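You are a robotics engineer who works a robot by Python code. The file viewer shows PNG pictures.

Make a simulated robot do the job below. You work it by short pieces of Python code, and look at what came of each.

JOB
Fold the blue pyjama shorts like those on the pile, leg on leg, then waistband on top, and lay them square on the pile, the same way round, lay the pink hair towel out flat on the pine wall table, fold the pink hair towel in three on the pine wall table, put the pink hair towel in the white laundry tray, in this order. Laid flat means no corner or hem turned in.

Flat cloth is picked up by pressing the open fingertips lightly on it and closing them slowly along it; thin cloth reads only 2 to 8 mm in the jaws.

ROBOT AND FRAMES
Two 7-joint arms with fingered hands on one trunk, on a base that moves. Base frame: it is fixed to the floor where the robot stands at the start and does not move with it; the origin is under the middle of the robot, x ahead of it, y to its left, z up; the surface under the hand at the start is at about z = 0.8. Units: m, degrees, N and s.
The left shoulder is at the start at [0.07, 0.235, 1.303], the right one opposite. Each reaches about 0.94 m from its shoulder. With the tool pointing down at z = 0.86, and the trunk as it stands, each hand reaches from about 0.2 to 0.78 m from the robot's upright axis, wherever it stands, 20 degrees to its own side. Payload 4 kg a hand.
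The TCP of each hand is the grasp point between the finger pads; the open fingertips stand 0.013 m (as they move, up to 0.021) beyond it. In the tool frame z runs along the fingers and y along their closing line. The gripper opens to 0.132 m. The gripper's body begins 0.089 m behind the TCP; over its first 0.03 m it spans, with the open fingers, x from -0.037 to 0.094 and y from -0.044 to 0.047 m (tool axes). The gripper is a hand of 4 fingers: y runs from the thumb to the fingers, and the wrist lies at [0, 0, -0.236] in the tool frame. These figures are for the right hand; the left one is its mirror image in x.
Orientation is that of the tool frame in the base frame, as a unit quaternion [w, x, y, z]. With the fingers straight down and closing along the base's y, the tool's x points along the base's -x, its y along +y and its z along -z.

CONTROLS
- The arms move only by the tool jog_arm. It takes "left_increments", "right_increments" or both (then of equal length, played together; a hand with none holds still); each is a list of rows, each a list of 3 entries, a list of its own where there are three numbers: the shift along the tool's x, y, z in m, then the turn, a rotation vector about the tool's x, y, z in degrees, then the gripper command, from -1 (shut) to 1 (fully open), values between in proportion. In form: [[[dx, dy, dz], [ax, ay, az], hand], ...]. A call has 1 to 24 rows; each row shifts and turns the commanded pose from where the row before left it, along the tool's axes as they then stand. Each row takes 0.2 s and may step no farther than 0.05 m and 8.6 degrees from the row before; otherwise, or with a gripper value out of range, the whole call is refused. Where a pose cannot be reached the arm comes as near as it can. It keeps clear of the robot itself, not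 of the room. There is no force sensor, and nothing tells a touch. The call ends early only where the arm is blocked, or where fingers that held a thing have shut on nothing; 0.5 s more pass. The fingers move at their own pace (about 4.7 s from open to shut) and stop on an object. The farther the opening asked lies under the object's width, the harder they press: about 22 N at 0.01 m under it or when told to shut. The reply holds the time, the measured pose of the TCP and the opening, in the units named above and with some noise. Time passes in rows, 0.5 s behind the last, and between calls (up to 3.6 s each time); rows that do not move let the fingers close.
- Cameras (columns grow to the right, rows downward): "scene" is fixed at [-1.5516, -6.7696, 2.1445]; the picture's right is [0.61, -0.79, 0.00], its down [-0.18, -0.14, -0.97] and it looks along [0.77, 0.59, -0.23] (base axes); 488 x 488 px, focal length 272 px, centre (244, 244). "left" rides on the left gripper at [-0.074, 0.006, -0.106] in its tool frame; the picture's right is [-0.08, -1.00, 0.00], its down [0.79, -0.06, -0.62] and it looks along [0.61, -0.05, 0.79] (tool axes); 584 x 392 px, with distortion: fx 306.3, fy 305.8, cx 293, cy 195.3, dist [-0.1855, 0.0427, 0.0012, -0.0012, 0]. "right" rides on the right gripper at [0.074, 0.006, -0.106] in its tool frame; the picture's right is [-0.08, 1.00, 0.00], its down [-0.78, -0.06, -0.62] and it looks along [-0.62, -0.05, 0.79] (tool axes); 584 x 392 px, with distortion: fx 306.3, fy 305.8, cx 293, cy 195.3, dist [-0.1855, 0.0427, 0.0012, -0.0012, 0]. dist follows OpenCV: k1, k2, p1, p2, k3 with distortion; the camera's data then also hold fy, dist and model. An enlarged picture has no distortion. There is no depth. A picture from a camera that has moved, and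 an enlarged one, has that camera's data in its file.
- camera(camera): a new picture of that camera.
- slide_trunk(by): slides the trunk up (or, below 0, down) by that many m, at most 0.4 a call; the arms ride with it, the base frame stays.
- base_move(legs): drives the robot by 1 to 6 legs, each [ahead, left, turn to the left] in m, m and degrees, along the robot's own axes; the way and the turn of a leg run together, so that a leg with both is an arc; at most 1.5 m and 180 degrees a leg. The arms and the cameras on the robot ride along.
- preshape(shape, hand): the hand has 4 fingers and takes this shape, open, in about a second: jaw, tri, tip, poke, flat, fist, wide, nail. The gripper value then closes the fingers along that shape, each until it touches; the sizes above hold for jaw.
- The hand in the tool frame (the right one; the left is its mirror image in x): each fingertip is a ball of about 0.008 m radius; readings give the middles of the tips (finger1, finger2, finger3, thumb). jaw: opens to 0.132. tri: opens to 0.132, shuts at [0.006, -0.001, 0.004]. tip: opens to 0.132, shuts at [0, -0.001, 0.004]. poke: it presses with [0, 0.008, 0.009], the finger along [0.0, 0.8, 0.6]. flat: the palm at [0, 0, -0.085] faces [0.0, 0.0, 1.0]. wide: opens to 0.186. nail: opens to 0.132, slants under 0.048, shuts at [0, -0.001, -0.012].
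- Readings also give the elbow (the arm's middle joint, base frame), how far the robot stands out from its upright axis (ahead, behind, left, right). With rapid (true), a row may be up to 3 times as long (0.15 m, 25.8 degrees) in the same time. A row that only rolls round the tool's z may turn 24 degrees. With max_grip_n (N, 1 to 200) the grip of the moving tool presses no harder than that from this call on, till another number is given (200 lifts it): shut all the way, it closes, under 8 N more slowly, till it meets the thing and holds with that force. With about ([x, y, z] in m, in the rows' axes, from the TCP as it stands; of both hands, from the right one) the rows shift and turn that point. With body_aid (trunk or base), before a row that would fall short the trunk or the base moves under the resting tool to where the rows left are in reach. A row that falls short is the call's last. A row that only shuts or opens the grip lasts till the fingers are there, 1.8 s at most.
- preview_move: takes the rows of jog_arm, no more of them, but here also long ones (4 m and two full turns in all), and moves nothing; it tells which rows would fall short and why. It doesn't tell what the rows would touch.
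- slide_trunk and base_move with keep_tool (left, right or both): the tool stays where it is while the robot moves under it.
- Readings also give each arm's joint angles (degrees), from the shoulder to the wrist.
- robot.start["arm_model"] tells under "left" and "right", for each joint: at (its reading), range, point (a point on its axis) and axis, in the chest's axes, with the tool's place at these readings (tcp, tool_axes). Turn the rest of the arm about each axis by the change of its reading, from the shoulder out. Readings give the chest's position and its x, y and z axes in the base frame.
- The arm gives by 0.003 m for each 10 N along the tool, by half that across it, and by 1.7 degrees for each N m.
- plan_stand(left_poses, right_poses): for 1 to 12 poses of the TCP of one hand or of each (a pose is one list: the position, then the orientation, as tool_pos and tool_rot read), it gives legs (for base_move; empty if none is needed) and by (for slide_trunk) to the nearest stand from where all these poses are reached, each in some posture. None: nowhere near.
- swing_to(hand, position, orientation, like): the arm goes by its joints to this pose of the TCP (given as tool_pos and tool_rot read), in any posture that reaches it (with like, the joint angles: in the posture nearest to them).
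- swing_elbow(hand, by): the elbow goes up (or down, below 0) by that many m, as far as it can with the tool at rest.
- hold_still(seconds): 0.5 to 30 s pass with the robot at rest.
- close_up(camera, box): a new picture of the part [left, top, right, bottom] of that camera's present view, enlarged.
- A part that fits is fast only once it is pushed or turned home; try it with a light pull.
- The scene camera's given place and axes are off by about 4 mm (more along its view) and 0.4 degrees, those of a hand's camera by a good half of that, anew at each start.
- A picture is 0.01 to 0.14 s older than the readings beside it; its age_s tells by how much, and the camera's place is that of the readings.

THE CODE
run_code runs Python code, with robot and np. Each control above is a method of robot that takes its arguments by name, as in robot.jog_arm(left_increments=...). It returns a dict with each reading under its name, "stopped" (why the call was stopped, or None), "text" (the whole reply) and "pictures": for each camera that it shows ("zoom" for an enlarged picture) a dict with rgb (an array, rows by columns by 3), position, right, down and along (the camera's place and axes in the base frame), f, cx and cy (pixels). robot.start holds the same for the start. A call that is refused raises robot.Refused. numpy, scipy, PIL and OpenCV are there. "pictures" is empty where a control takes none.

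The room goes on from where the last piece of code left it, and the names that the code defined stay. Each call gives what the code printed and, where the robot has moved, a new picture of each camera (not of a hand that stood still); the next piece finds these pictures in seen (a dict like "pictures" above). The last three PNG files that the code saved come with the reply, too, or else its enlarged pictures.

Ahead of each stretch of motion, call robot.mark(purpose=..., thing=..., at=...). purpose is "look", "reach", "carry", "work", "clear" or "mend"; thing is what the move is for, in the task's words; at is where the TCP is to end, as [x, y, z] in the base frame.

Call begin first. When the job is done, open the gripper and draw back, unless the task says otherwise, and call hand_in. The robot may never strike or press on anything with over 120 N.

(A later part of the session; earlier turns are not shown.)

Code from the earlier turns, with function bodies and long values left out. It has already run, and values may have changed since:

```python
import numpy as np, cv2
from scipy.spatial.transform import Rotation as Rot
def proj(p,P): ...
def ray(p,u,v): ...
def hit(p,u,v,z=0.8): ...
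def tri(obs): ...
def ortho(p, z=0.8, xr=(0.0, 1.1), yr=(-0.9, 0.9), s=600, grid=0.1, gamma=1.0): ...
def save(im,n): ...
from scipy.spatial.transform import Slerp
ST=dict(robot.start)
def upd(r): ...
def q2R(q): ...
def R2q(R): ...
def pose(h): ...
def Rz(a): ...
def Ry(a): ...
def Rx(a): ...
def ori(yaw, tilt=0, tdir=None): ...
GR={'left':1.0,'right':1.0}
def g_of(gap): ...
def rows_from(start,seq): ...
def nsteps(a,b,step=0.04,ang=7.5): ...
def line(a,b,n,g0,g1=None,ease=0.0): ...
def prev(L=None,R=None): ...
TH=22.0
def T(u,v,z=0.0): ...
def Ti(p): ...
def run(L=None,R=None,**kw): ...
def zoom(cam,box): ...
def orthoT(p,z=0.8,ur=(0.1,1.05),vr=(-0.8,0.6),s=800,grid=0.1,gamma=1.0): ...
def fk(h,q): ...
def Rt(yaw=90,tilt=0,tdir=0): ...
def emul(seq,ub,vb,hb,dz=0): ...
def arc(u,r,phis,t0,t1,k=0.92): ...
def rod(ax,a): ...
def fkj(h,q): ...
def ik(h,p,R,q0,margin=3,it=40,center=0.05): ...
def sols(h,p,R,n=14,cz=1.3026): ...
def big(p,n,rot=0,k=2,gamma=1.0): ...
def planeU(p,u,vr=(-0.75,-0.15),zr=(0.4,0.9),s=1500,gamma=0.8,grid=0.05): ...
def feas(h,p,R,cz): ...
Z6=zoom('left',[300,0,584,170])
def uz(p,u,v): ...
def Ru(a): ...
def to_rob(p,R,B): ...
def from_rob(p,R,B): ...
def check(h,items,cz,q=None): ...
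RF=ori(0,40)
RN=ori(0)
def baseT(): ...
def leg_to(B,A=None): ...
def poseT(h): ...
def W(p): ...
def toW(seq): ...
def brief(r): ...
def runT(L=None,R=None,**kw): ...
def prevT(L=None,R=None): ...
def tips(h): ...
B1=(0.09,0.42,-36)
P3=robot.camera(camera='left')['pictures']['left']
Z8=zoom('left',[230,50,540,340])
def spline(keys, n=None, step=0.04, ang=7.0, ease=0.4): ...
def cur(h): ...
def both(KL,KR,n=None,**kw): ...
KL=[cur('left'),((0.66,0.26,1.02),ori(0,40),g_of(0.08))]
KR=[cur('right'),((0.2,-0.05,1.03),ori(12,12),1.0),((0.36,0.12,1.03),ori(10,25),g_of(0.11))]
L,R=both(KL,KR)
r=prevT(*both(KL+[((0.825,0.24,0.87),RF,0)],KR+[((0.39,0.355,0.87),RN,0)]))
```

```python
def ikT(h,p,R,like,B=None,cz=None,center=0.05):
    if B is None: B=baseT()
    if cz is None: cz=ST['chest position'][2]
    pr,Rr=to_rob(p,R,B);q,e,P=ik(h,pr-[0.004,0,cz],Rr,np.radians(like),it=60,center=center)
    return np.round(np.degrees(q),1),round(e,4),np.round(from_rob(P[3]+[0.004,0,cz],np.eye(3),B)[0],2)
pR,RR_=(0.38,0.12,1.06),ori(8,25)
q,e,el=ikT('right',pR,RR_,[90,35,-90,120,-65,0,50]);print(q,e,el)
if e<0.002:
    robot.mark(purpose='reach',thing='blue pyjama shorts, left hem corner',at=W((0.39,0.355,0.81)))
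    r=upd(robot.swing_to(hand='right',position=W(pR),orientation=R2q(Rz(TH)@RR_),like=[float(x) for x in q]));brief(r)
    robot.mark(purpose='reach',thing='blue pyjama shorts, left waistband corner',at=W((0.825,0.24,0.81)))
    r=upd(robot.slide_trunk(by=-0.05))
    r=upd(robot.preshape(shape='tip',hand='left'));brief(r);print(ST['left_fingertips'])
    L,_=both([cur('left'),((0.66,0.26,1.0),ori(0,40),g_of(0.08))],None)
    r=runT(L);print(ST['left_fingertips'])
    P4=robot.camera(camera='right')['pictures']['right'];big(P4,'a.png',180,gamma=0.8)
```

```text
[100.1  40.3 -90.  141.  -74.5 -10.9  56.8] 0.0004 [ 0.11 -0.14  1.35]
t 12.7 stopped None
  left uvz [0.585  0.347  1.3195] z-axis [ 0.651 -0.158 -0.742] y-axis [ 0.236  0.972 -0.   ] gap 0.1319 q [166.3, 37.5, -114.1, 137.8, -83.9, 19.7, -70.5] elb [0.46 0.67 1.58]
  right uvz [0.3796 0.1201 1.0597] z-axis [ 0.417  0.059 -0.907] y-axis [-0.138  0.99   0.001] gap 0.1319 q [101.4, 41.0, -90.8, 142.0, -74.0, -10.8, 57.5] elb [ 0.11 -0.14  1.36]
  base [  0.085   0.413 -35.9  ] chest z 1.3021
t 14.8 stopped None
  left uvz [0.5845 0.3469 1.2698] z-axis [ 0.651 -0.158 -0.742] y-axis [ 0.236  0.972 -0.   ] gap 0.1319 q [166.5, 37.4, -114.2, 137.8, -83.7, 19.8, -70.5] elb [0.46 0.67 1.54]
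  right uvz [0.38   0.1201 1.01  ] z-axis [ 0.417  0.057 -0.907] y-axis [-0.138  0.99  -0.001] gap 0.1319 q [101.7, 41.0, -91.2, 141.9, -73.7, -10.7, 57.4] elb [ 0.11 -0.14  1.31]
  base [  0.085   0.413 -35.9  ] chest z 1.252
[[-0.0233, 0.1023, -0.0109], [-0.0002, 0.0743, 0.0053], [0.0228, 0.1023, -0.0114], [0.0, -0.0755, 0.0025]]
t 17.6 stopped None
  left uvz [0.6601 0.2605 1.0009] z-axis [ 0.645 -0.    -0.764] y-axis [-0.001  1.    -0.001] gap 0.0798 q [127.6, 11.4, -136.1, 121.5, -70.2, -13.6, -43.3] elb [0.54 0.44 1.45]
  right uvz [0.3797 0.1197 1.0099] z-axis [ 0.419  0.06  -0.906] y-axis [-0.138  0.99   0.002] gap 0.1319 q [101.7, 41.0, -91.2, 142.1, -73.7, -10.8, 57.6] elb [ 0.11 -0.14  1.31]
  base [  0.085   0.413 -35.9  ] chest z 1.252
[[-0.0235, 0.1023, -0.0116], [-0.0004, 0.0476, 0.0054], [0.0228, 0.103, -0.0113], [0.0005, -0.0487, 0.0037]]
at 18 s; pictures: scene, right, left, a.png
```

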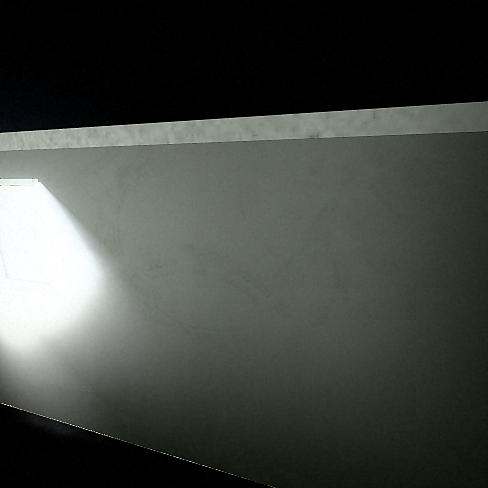

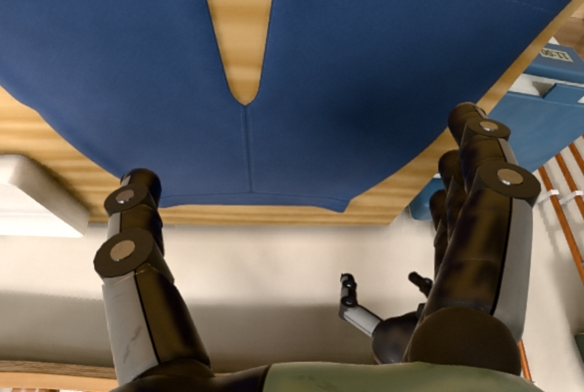

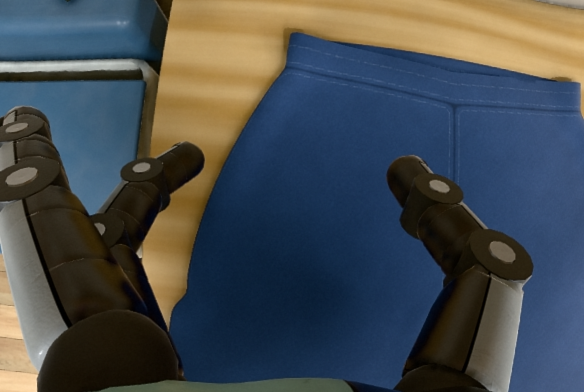

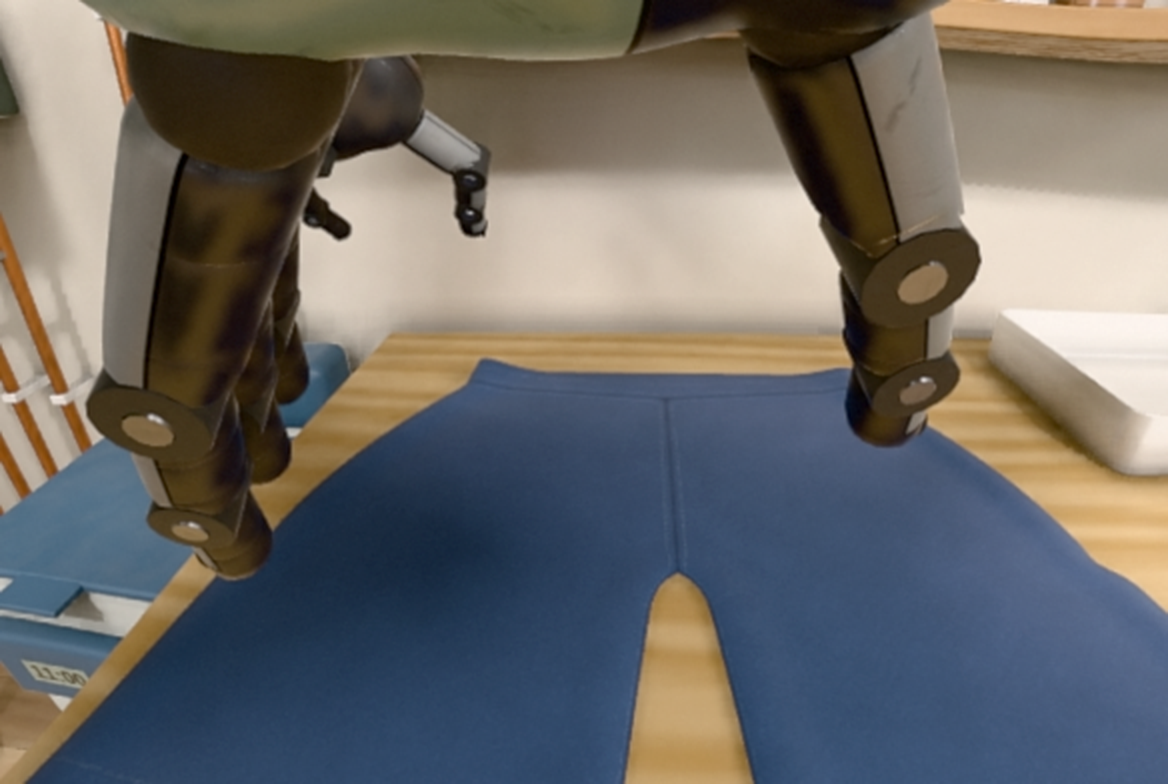

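```python
P5=robot.camera(camera='left')['pictures']['left']
print('seam junction',[Ti(tri([(P4,251,192.5),(P5,456,106)])[0]),tri([(P4,251,192.5),(P5,456,106)])[1]])
print('waist corner',[Ti(tri([(P4,343,212),(P5,290,32)])[0]),tri([(P4,343,212),(P5,290,32)])[1]])
print('crotch',Ti(tri([(P4,244.5,105),(P3,408,202)])[0]),tri([(P4,244.5,105),(P3,408,202)])[1])
c,d=uz(P4,60,372);print('shelf z',c+d*(0.771-c[0])/d[0])
RF=ori(0,32)
KL=[cur('left'),((0.76,0.245,0.89),ori(0,38),g_of(0.055)),((0.822,0.24,0.85),RF,g_of(0.04))]
KR=[cur('right'),((0.385,0.30,0.93),ori(2,6),g_of(0.065)),((0.39,0.36,0.85),RN,g_of(0.04))]
L,R=both(KL,KR,n=16)
r=prevT(L,R)
```

```text
seam junction [array([0.77259047, 0.07231202, 0.8146152 ]), [array([-1.8,  1.5]), array([-3.7,  1.2])]]
waist corner [array([0.83690242, 0.26280656, 0.8226588 ]), [array([ 0.7, -0.3]), array([ 1.4, -0.5])]]
crotch [0.54591106 0.0754648  0.812847  ] [array([-3.2,  1.7]), array([-1.8,  0.9])]
shelf z [ 0.771      -0.22010048  1.12646256]
every row is in reach
left fingertips at the last pose, as now bent (base frame): [[0.645, 0.631, 0.872], [0.656, 0.576, 0.845], [0.609, 0.616, 0.848], [0.691, 0.486, 0.846]]
right fingertips at the last pose, as now bent (base frame): [[0.178, 0.54, 0.844], [0.199, 0.548, 0.844], [0.221, 0.557, 0.844], [0.255, 0.41, 0.846]]
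at 18 s; pictures: scene
```

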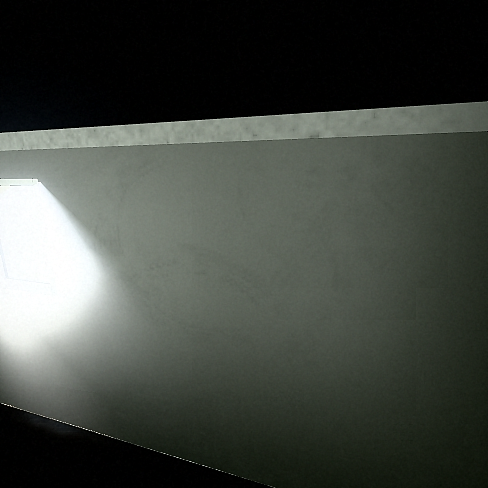

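```python
robot.mark(purpose='reach',thing='blue pyjama shorts, left waistband and hem corners',at=W((0.822,0.24,0.81)))
r=runT(L,R)
print(ST['left_fingertips'],ST['right_fingertips']);print(tips('left'),tips('right'))
def pics(): 
    return robot.camera(camera='left')['pictures']['left'],robot.camera(camera='right')['pictures']['right']
PL6,PR6=pics()
big(PL6,'a.png',gamma=0.8);big(PR6,'b.png',180,gamma=0.8)
```

```text
t 21.9 stopped None
  left uvz [0.8213 0.2402 0.8494] z-axis [ 0.531 -0.001 -0.848] y-axis [-0.001  1.    -0.002] gap 0.0407 q [95.1, 26.1, -124.1, 78.6, -59.2, -21.7, -90.2] elb [0.62 0.48 1.26]
  right uvz [0.3904 0.3605 0.8496] z-axis [ 0.001 -0.004 -1.   ] y-axis [-0.005  1.    -0.004] gap 0.0391 q [97.6, -18.6, -111.5, 106.6, -65.4, -0.1, 87.9] elb [0.35 0.11 1.28]
  base [  0.085   0.413 -35.9  ] chest z 1.2528
[[-0.0235, 0.1023, -0.0116], [0.0, 0.0279, 0.0047], [0.0228, 0.103, -0.0113], [0.0, -0.029, 0.0036]] [[0.0226, 0.0288, 0.0055], [0.0, 0.0282, 0.0044], [-0.0226, 0.0286, 0.0055], [-0.0007, -0.029, 0.004]]
[[0.835  0.3426 0.8715]
 [0.8238 0.2681 0.8454]
 [0.7959 0.3432 0.8467]
 [0.8232 0.2112 0.8464]] [[0.3677 0.3892 0.8439]
 [0.3903 0.3887 0.8451]
 [0.4129 0.3892 0.844 ]
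 [0.3912 0.3315 0.8457]]
at 22 s; pictures: scene, right, left, a.png, b.png
```

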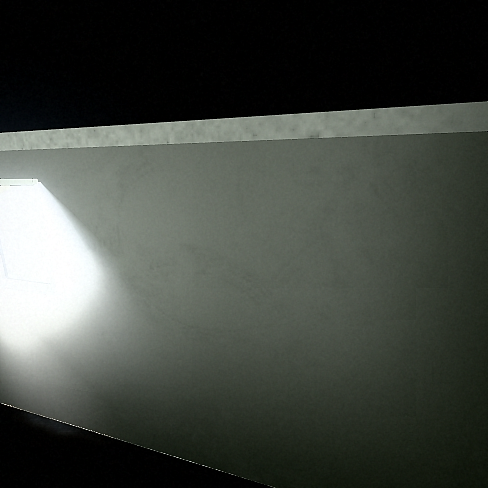

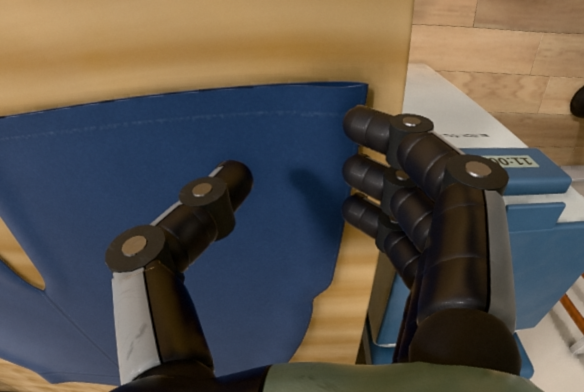

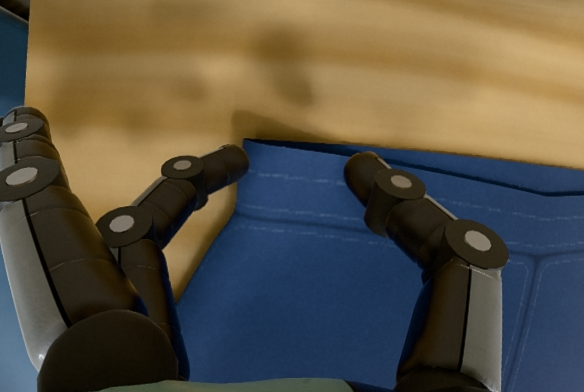

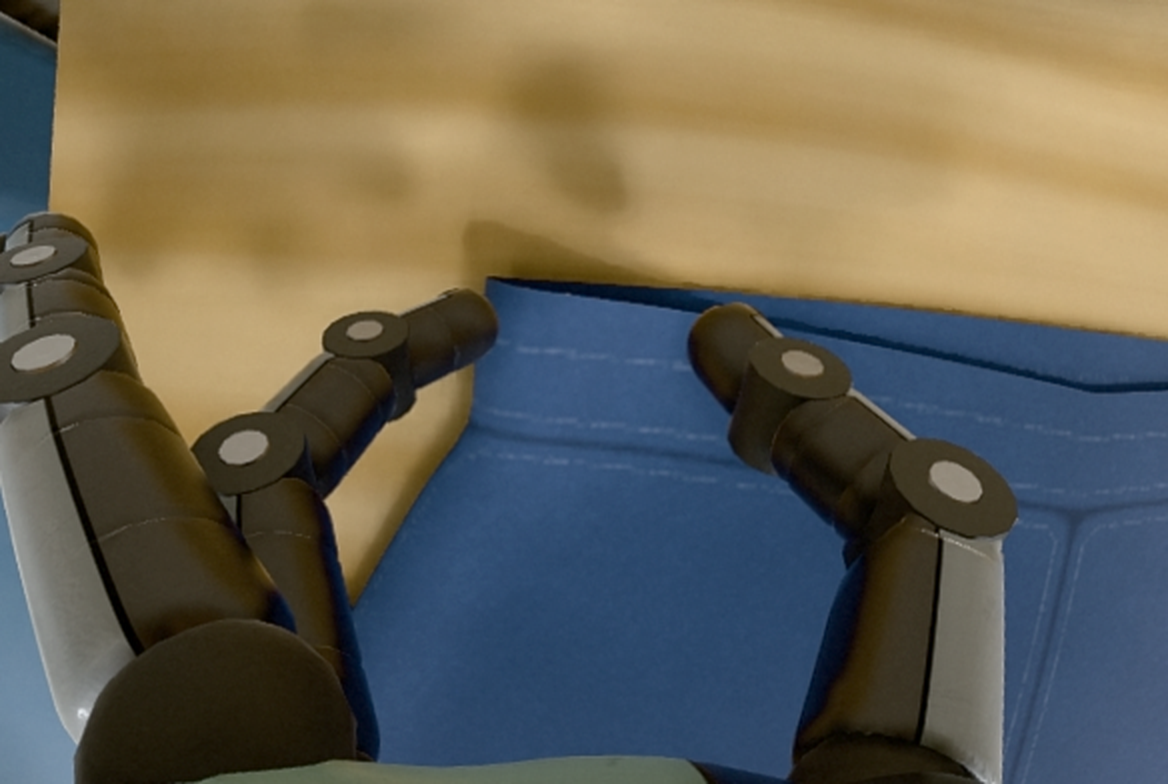

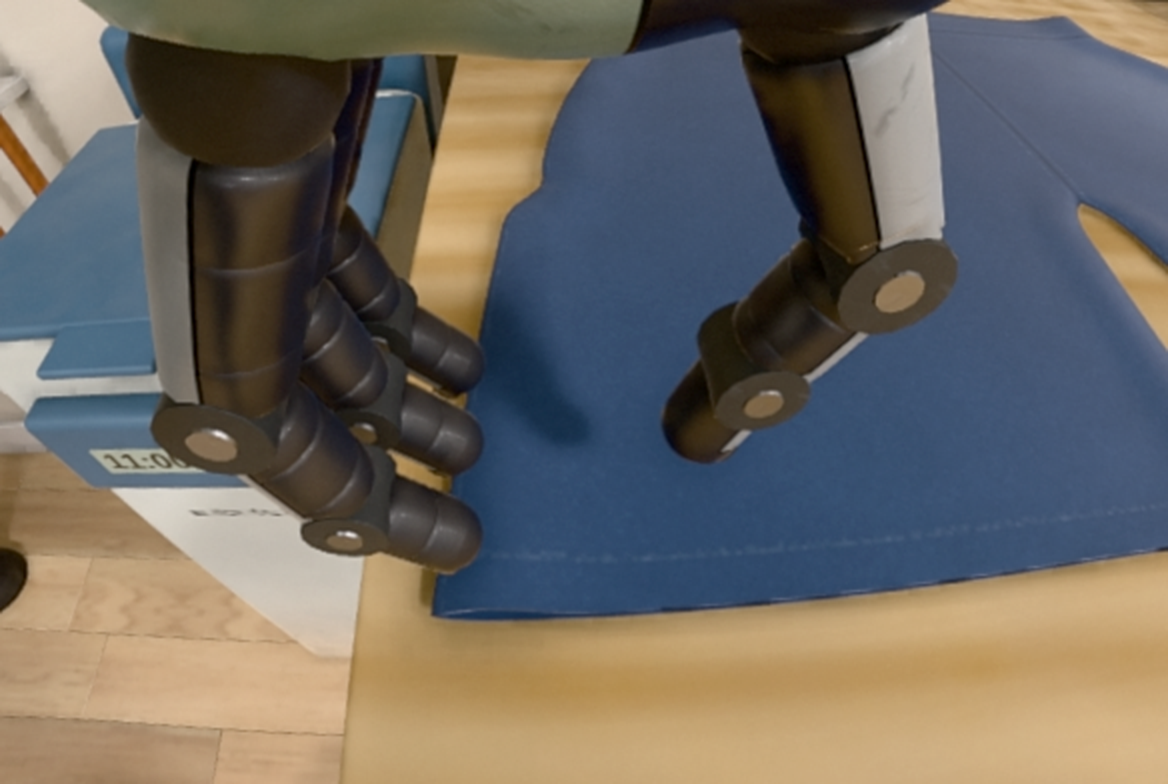

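```python
def hitT(p,u,v,z): return np.round(Ti(hit(p,u,v,z)),4)
def triT(obs):
    X,e=tri(obs);return np.round(Ti(X),4),e
print('waist corner',triT([(P5,290,32),(PL6,243,139)]))
print('junction',triT([(P5,456,106),(PL6,538,255)]))
print('band low corner',triT([(P5,286,67),(PL6,235,211)]))
print('hem corner',triT([(P3,280,317),(PR6,367.5,84)]))
print('crotch',triT([(P4,244.5,105),(PR6,43,290)]))
for z in(0.8,0.81):
    print(z,'R hem corner',hitT(PR6,367.5,84,z),'edge',hitT(PR6,352,180,z),'table edge',hitT(PR6,409,60,z),'L edge',hitT(PL6,240,170,z),'table edge',hitT(PL6,26,90,z))
for h,p in(('left',PL6),('right',PR6)):
    print(h,np.round(proj(p,tips(h)@Rz(TH).T)))
```

```text
waist corner (array([0.8374, 0.2645, 0.8207]), [array([-0.2, -0. ]), array([0.4, 0.1])])
junction (array([0.7777, 0.0627, 0.8068]), [array([-0.2,  0.1]), array([ 0.4, -0.1])])
band low corner (array([0.7986, 0.2669, 0.8135]), [array([-0.8, -0.3]), array([1.8, 0.4])])
hem corner (array([0.3621, 0.3917, 0.8224]), [array([-2.1,  1.1]), array([-10.7,   2.5])])
crotch (array([0.5547, 0.0776, 0.7982]), [array([-0.4, -1.9]), array([0.4, 2.2])])
0.8 R hem corner [0.3686 0.4014 0.8   ] edge [0.4297 0.3953 0.8   ] table edge [0.3564 0.4224 0.8   ] L edge [0.8208 0.268  0.8   ] table edge [0.8658 0.4126 0.8   ]
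0.81 R hem corner [0.3653 0.3992 0.81  ] edge [0.4224 0.3935 0.81  ] table edge [0.3539 0.4189 0.81  ] L edge [0.8211 0.2667 0.81  ] table edge [0.8636 0.4032 0.81  ]
left [[ 31. 129.]
 [227. 166.]
 [ 69. 217.]
 [357. 176.]]
right [[359. 118.]
 [356. 167.]
 [354. 205.]
 [226. 177.]]
at 22 s; pictures: none, as the robot has not moved
```

```python
L,R=both([cur('left'),((0.817,0.244,0.828),RF,GR['left']),((0.817,0.244,0.815),RF,GR['left'])],[cur('right'),((0.395,0.372,0.83),RN,GR['right']),((0.395,0.372,0.817),RN,GR['right'])],n=6,ease=0.6)
r=runT(L,R)
print(ST['left_fingertips'],ST['right_fingertips'])
PL7,PR7=pics()
big(PL7,'a.png',gamma=0.8);big(PR7,'b.png',180,gamma=0.8)
```

```text
t 23.4 stopped None
  left uvz [0.8165 0.2431 0.8188] z-axis [ 0.535 -0.007 -0.845] y-axis [-0.001  1.    -0.009] gap 0.0412 q [92.1, 25.7, -125.0, 77.4, -56.1, -23.6, -90.3] elb [0.62 0.48 1.25]
  right uvz [0.3938 0.3717 0.8177] z-axis [-0.002  0.002 -1.   ] y-axis [0.006 1.    0.002] gap 0.0393 q [91.4, -20.0, -113.2, 101.6, -66.5, -3.4, 85.1] elb [0.35 0.12 1.25]
  base [  0.085   0.413 -35.9  ] chest z 1.251
[[-0.0235, 0.1023, -0.0116], [0.0, 0.0279, 0.0047], [0.0228, 0.103, -0.0113], [0.0, -0.029, 0.0036]] [[0.0226, 0.0288, 0.0055], [0.0, 0.0282, 0.0044], [-0.0226, 0.0286, 0.0055], [-0.0007, -0.029, 0.004]]
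at 23 s; pictures: scene, right, left, a.png, b.png
```

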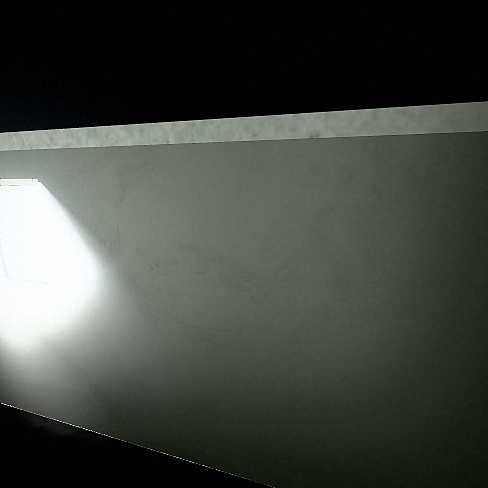

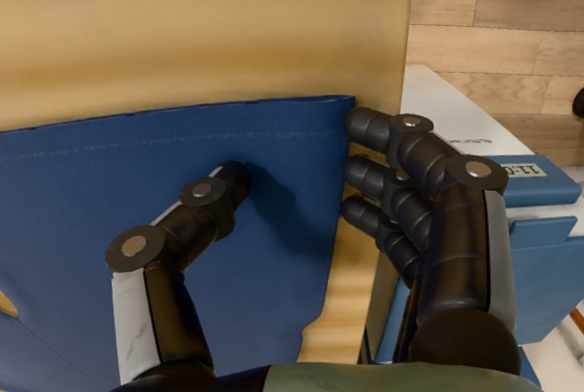

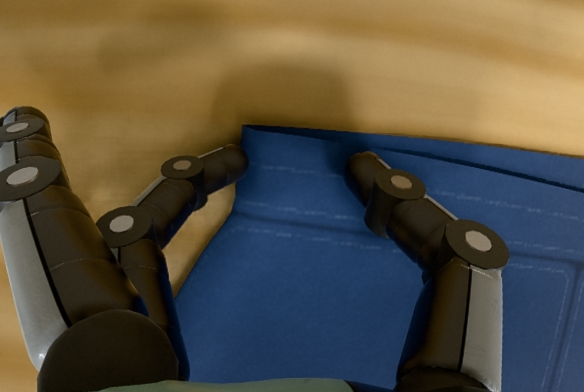

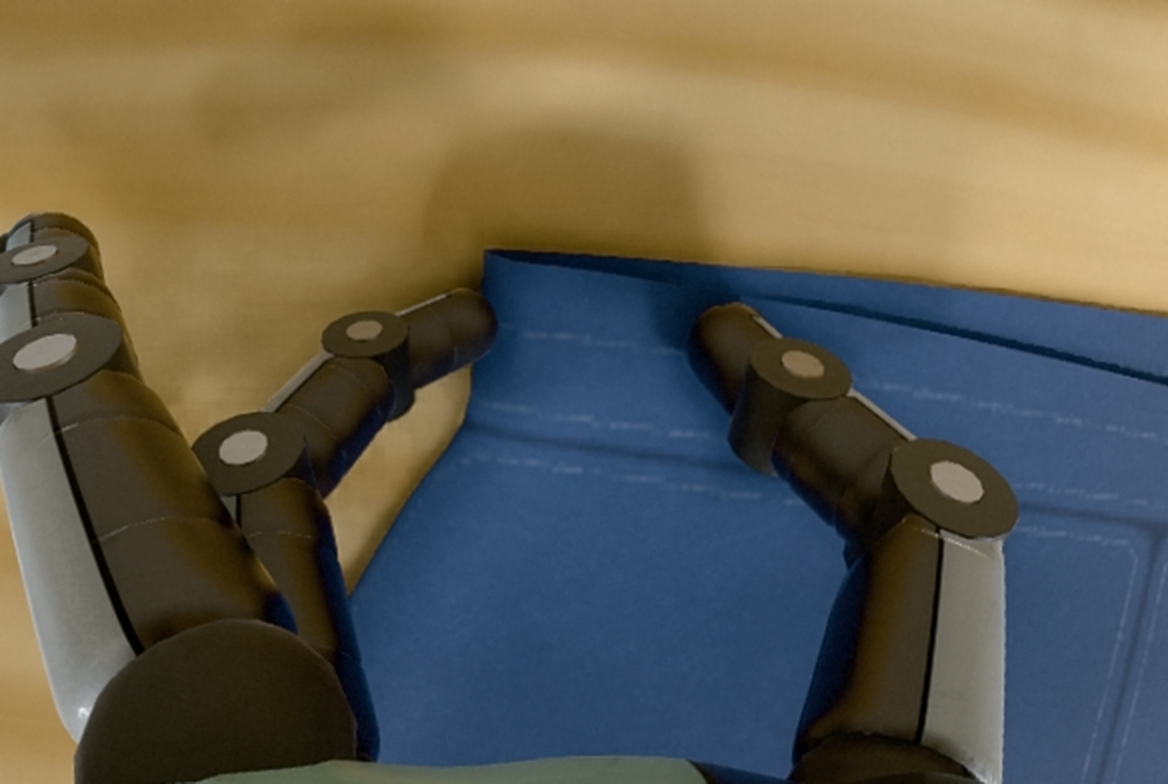

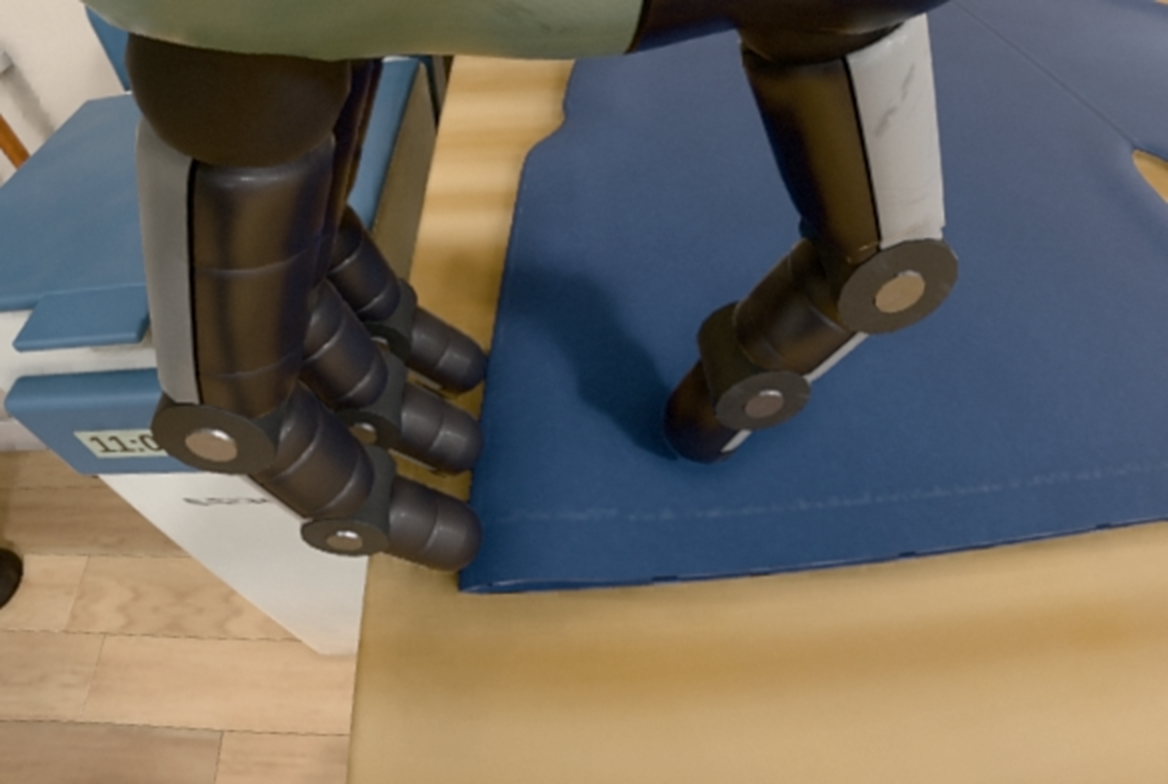

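```python
def closing(h,gap0,dirv,dz=0.0,n=8,gap1=0.004,frac=0.5,hold=2):
    p,R=poseT(h);out=[]
    for i in range(1,n+1):
        gp=gap0+(gap1-gap0)*i/n
        out.append((p+np.asarray(dirv,float)*(gap0-gp)*frac+[0,0,dz*min(1,i/2)],R,g_of(gp) if i<n else -1.0))
    return out+[out[-1]]*hold
robot.mark(purpose='work',thing='blue pyjama shorts: pinch the left side seam',at=W((0.817,0.227,0.817)))
r=runT(closing('left',0.04,(0,-1,0),0.001,n=9,frac=0.45),closing('right',0.04,(0,-1,0),-0.002,n=9,frac=0.45))
print(ST['left_fingertips'],ST['right_fingertips'])
PL,PR=pics()
big(PL,'a.png',gamma=0.7);big(PR,'b.png',180,gamma=0.7)
```

```text
t 26.1 stopped None
  left uvz [0.8167 0.2295 0.8187] z-axis [ 0.528  0.013 -0.849] y-axis [-0.003  1.     0.013] gap 0.0125 q [91.4, 22.6, -124.4, 73.5, -57.8, -21.6, -90.8] elb [0.61 0.46 1.24]
  right uvz [0.3954 0.3554 0.816 ] z-axis [-0.002  0.002 -1.   ] y-axis [0.006 1.    0.002] gap 0.0049 q [91.6, -17.6, -113.7, 102.8, -66.0, -3.8, 83.8] elb [0.34 0.1  1.25]
  base [  0.085   0.413 -35.9  ] chest z 1.2509
[[-0.0226, 0.0766, 0.0023], [-0.0001, 0.0089, 0.0023], [0.0232, 0.0875, -0.001], [0.0004, -0.0111, 0.0006]] [[0.0231, 0.0004, 0.002], [0.0, 0.012, 0.0054], [-0.0222, 0.0019, 0.0015], [-0.0004, -0.0036, 0.0004]]
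at 26 s; pictures: scene, right, left, a.png, b.png
```

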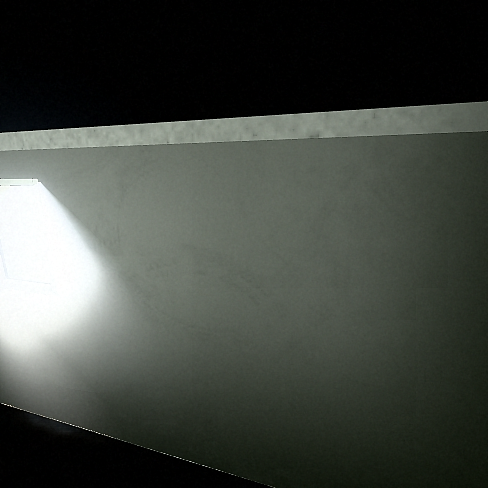

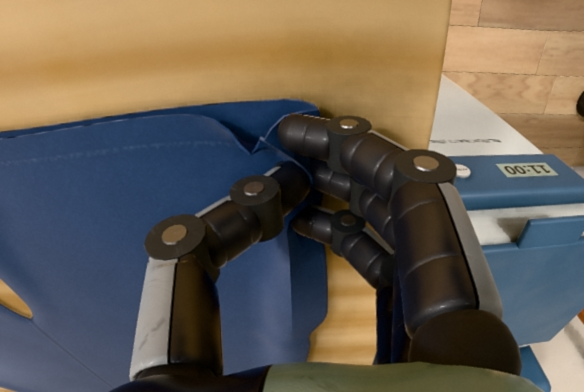

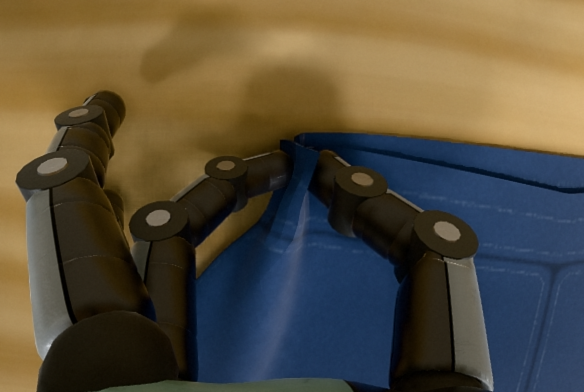

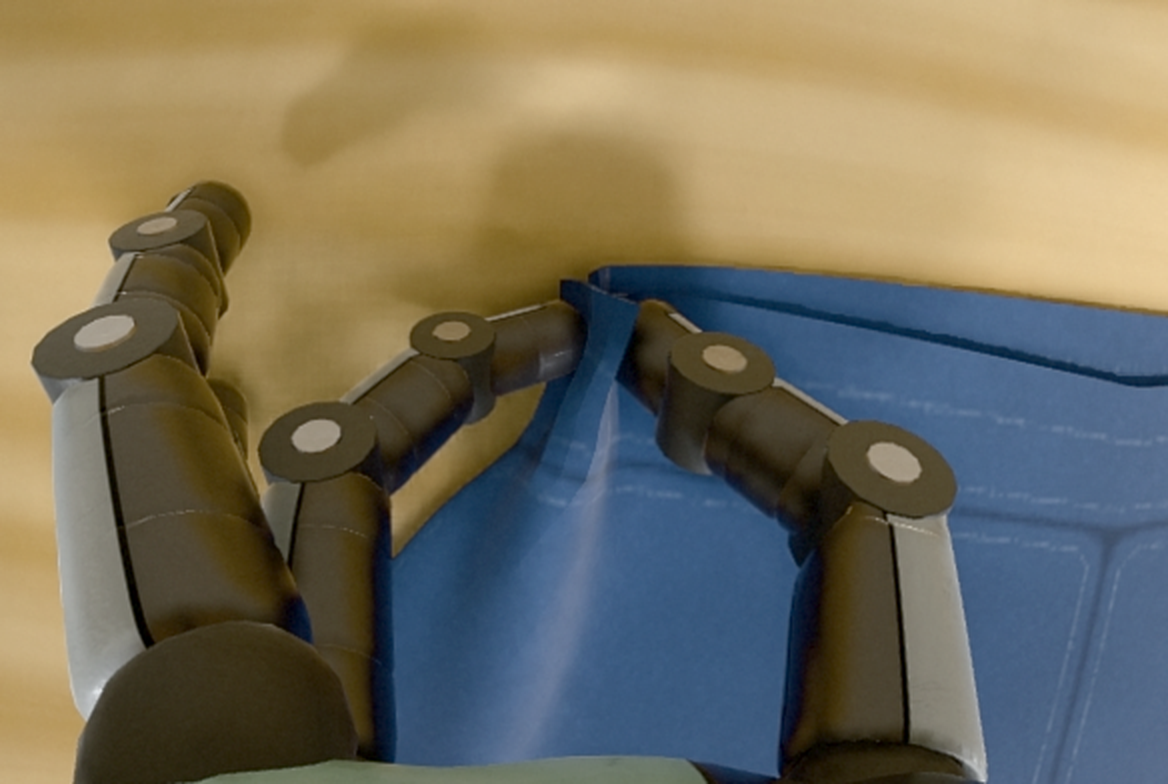

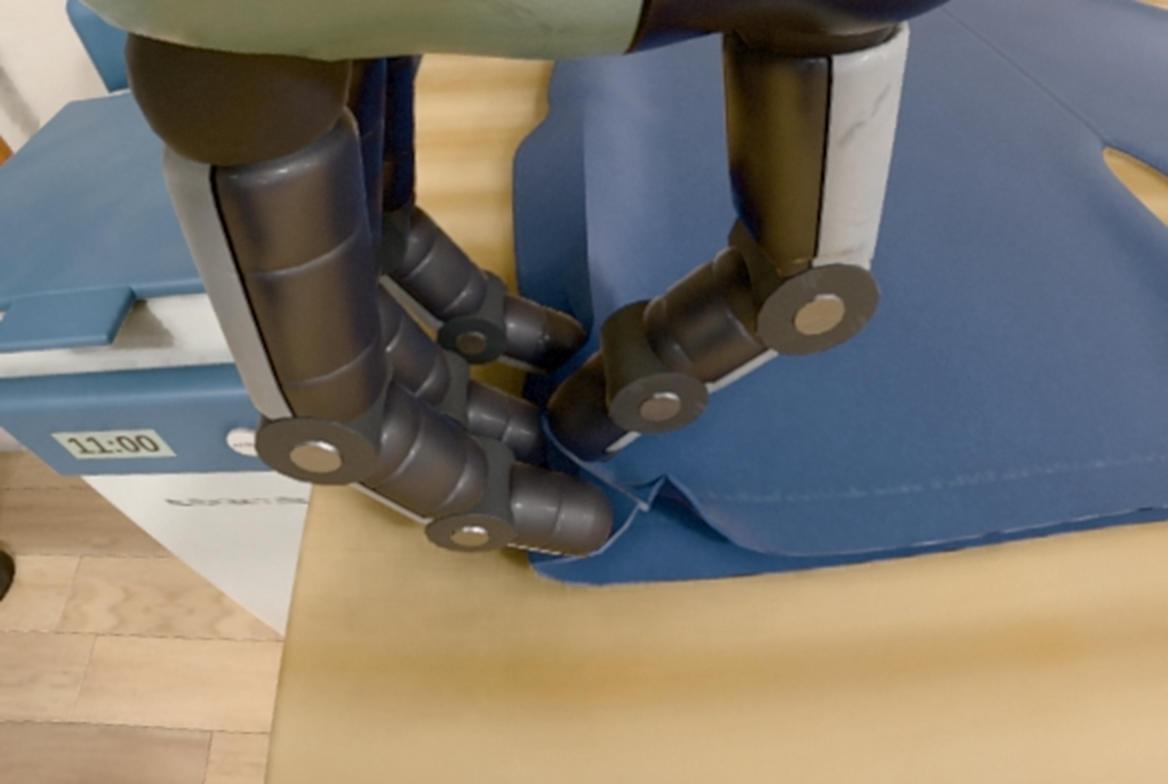

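```python
robot.mark(purpose='work',thing='blue pyjama shorts: fold leg on leg',at=W((0.817,-0.11,0.84)))
KL=[cur('left'),((0.817,0.225,0.86),Ru(4)@ori(0,37),-1),((0.817,0.198,0.905),Ru(8)@ori(0,42),-1)]
KR=[cur('right'),((0.395,0.345,0.90),Ru(6)@RN,-1),((0.395,0.305,0.975),Ru(12)@RN,-1),((0.397,0.25,1.03),Ru(18)@RN,-1)]
L,R=both(KL,KR,n=12)
r=prevT(L,R)
if 'every row' in r['text']:
    r=runT(L,R)
    PL,PR=pics()
    big(PL,'a.png',gamma=0.7);big(PR,'b.png',180,gamma=0.7)
```

```text
every row is in reach
left fingertips at the last pose, as now bent (base frame): [[0.673, 0.565, 0.926], [0.681, 0.498, 0.902], [0.634, 0.565, 0.899], [0.688, 0.479, 0.901]]
right fingertips at the last pose, as now bent (base frame): [[0.252, 0.373, 1.028], [0.269, 0.392, 1.028], [0.295, 0.391, 1.029], [0.275, 0.377, 1.028]]
t 29.1 stopped None
  left uvz [0.8165 0.1964 0.9033] z-axis [ 0.668  0.093 -0.738] y-axis [0.003 0.992 0.127] gap 0.0101 q [97.2, 14.3, -123.7, 73.1, -71.7, -25.8, -85.4] elb [0.59 0.42 1.28]
  right uvz [0.397  0.249  1.0292] z-axis [-0.005  0.307 -0.952] y-axis [-0.002  0.952  0.307] gap 0.0 q [106.3, 19.3, -92.3, 120.8, -67.3, 21.3, 71.3] elb [ 0.22 -0.07  1.34]
  base [  0.085   0.413 -35.9  ] chest z 1.2517
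at 30 s; pictures: scene, right, left, a.png, b.png
```

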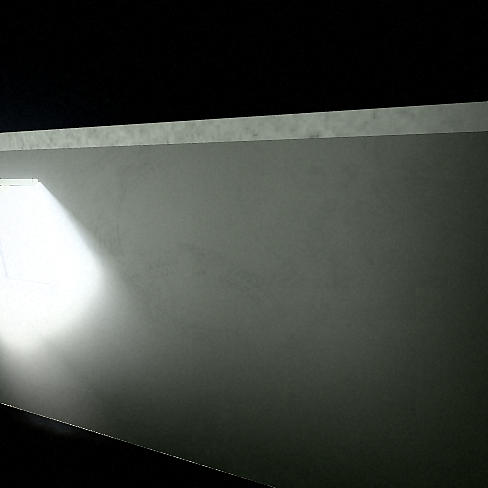

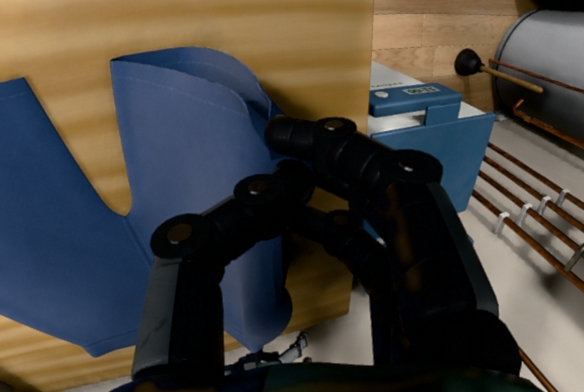

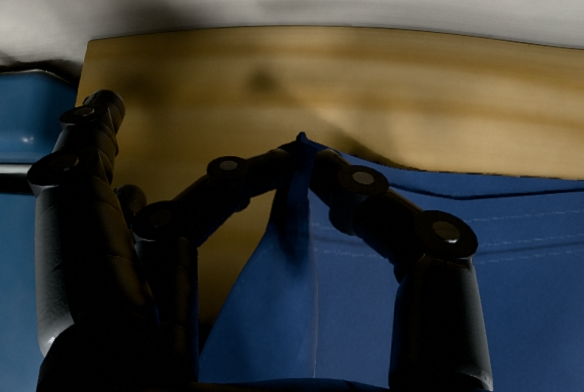

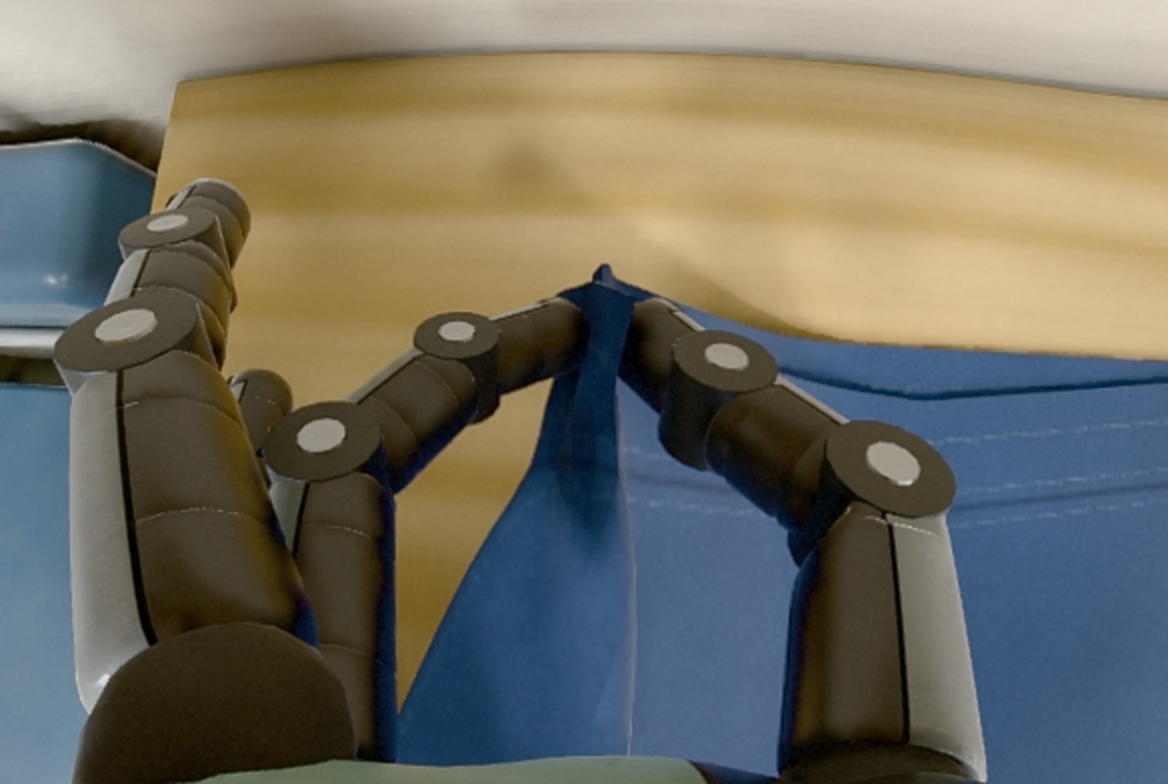

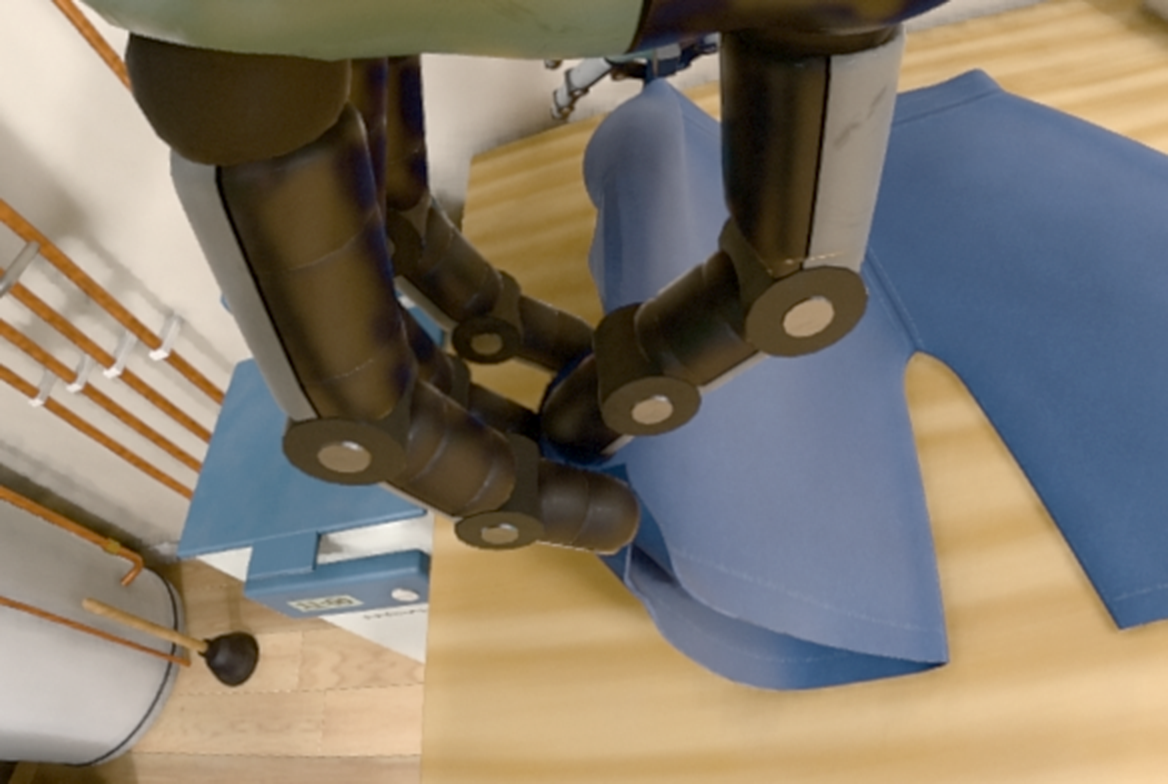

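```python
print(ST['right_fingertips'],ST['left_fingertips'])
Z=zoom('right',[200,40,400,260]);big(Z,'a.png',180,gamma=0.6)
save(orthoT(PR,z=0.805,ur=(0.22,0.97),vr=(-0.3,0.45),s=1200,grid=0.05,gamma=0.7),'b.png')
```

```text
[[0.0228, -0.0037, 0.0009], [0.0003, 0.0131, 0.0062], [-0.0237, -0.0007, 0.0019], [0.0001, -0.0024, 0.0009]] [[-0.023, 0.0781, 0.0039], [-0.0003, 0.0075, 0.0034], [0.0233, 0.0779, 0.0031], [0.0, -0.0119, 0.0019]]
at 30 s; pictures: a.png, b.png
```

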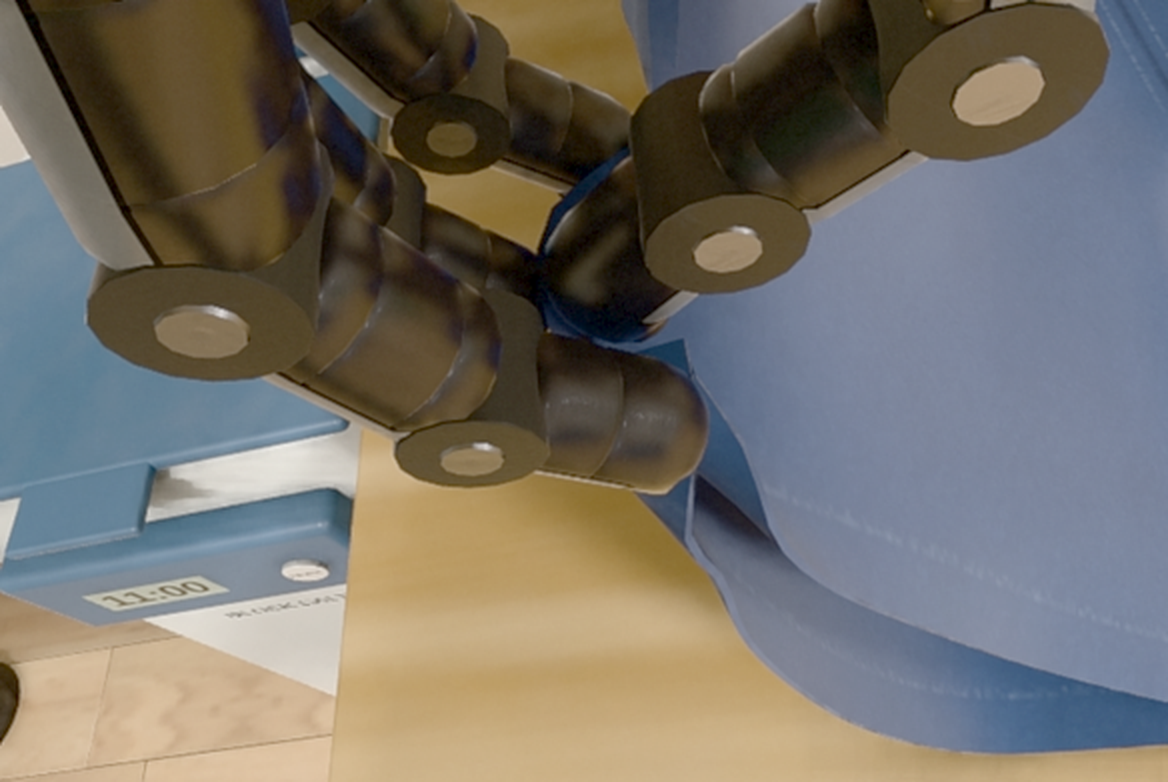

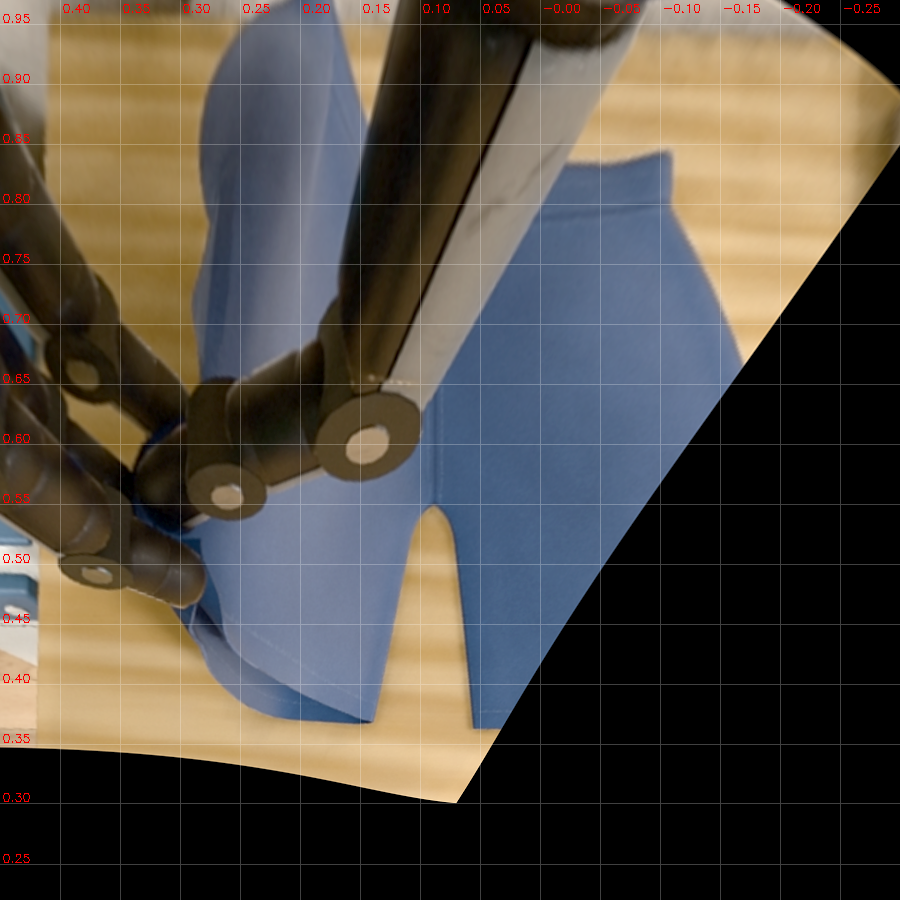

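```python
B2=(0.066,0.025,-25.8);print(leg_to(B2))
r=upd(robot.base_move(legs=[leg_to(B2)]));brief(r)
PL,PR=pics()
big(PL,'a.png',gamma=0.7);big(PR,'b.png',180,gamma=0.7)
save(orthoT(PR,z=0.805,ur=(0.22,0.97),vr=(-0.35,0.4),s=1200,grid=0.05,gamma=0.7),'c.png')
```

```text
[0.18285401540812157, -0.3437329137919812, 10.099999999999998]
t 32.3 stopped None
  left uvz [ 0.8248 -0.0508  0.9034] z-axis [ 0.64   0.212 -0.739] y-axis [-0.176  0.976  0.127] gap 0.0099 q [97.2, 14.3, -123.7, 73.2, -71.7, -25.8, -85.3] elb [0.57 0.12 1.28]
  right uvz [ 0.4026 -0.0749  1.0294] z-axis [-0.059  0.3   -0.952] y-axis [-0.174  0.936  0.306] gap 0.0 q [106.3, 19.3, -92.3, 120.8, -67.3, 21.2, 71.4] elb [ 0.29 -0.43  1.34]
  base [  0.072   0.034 -25.4  ] chest z 1.2519
at 33 s; pictures: scene, right, left, a.png, b.png, c.png
```

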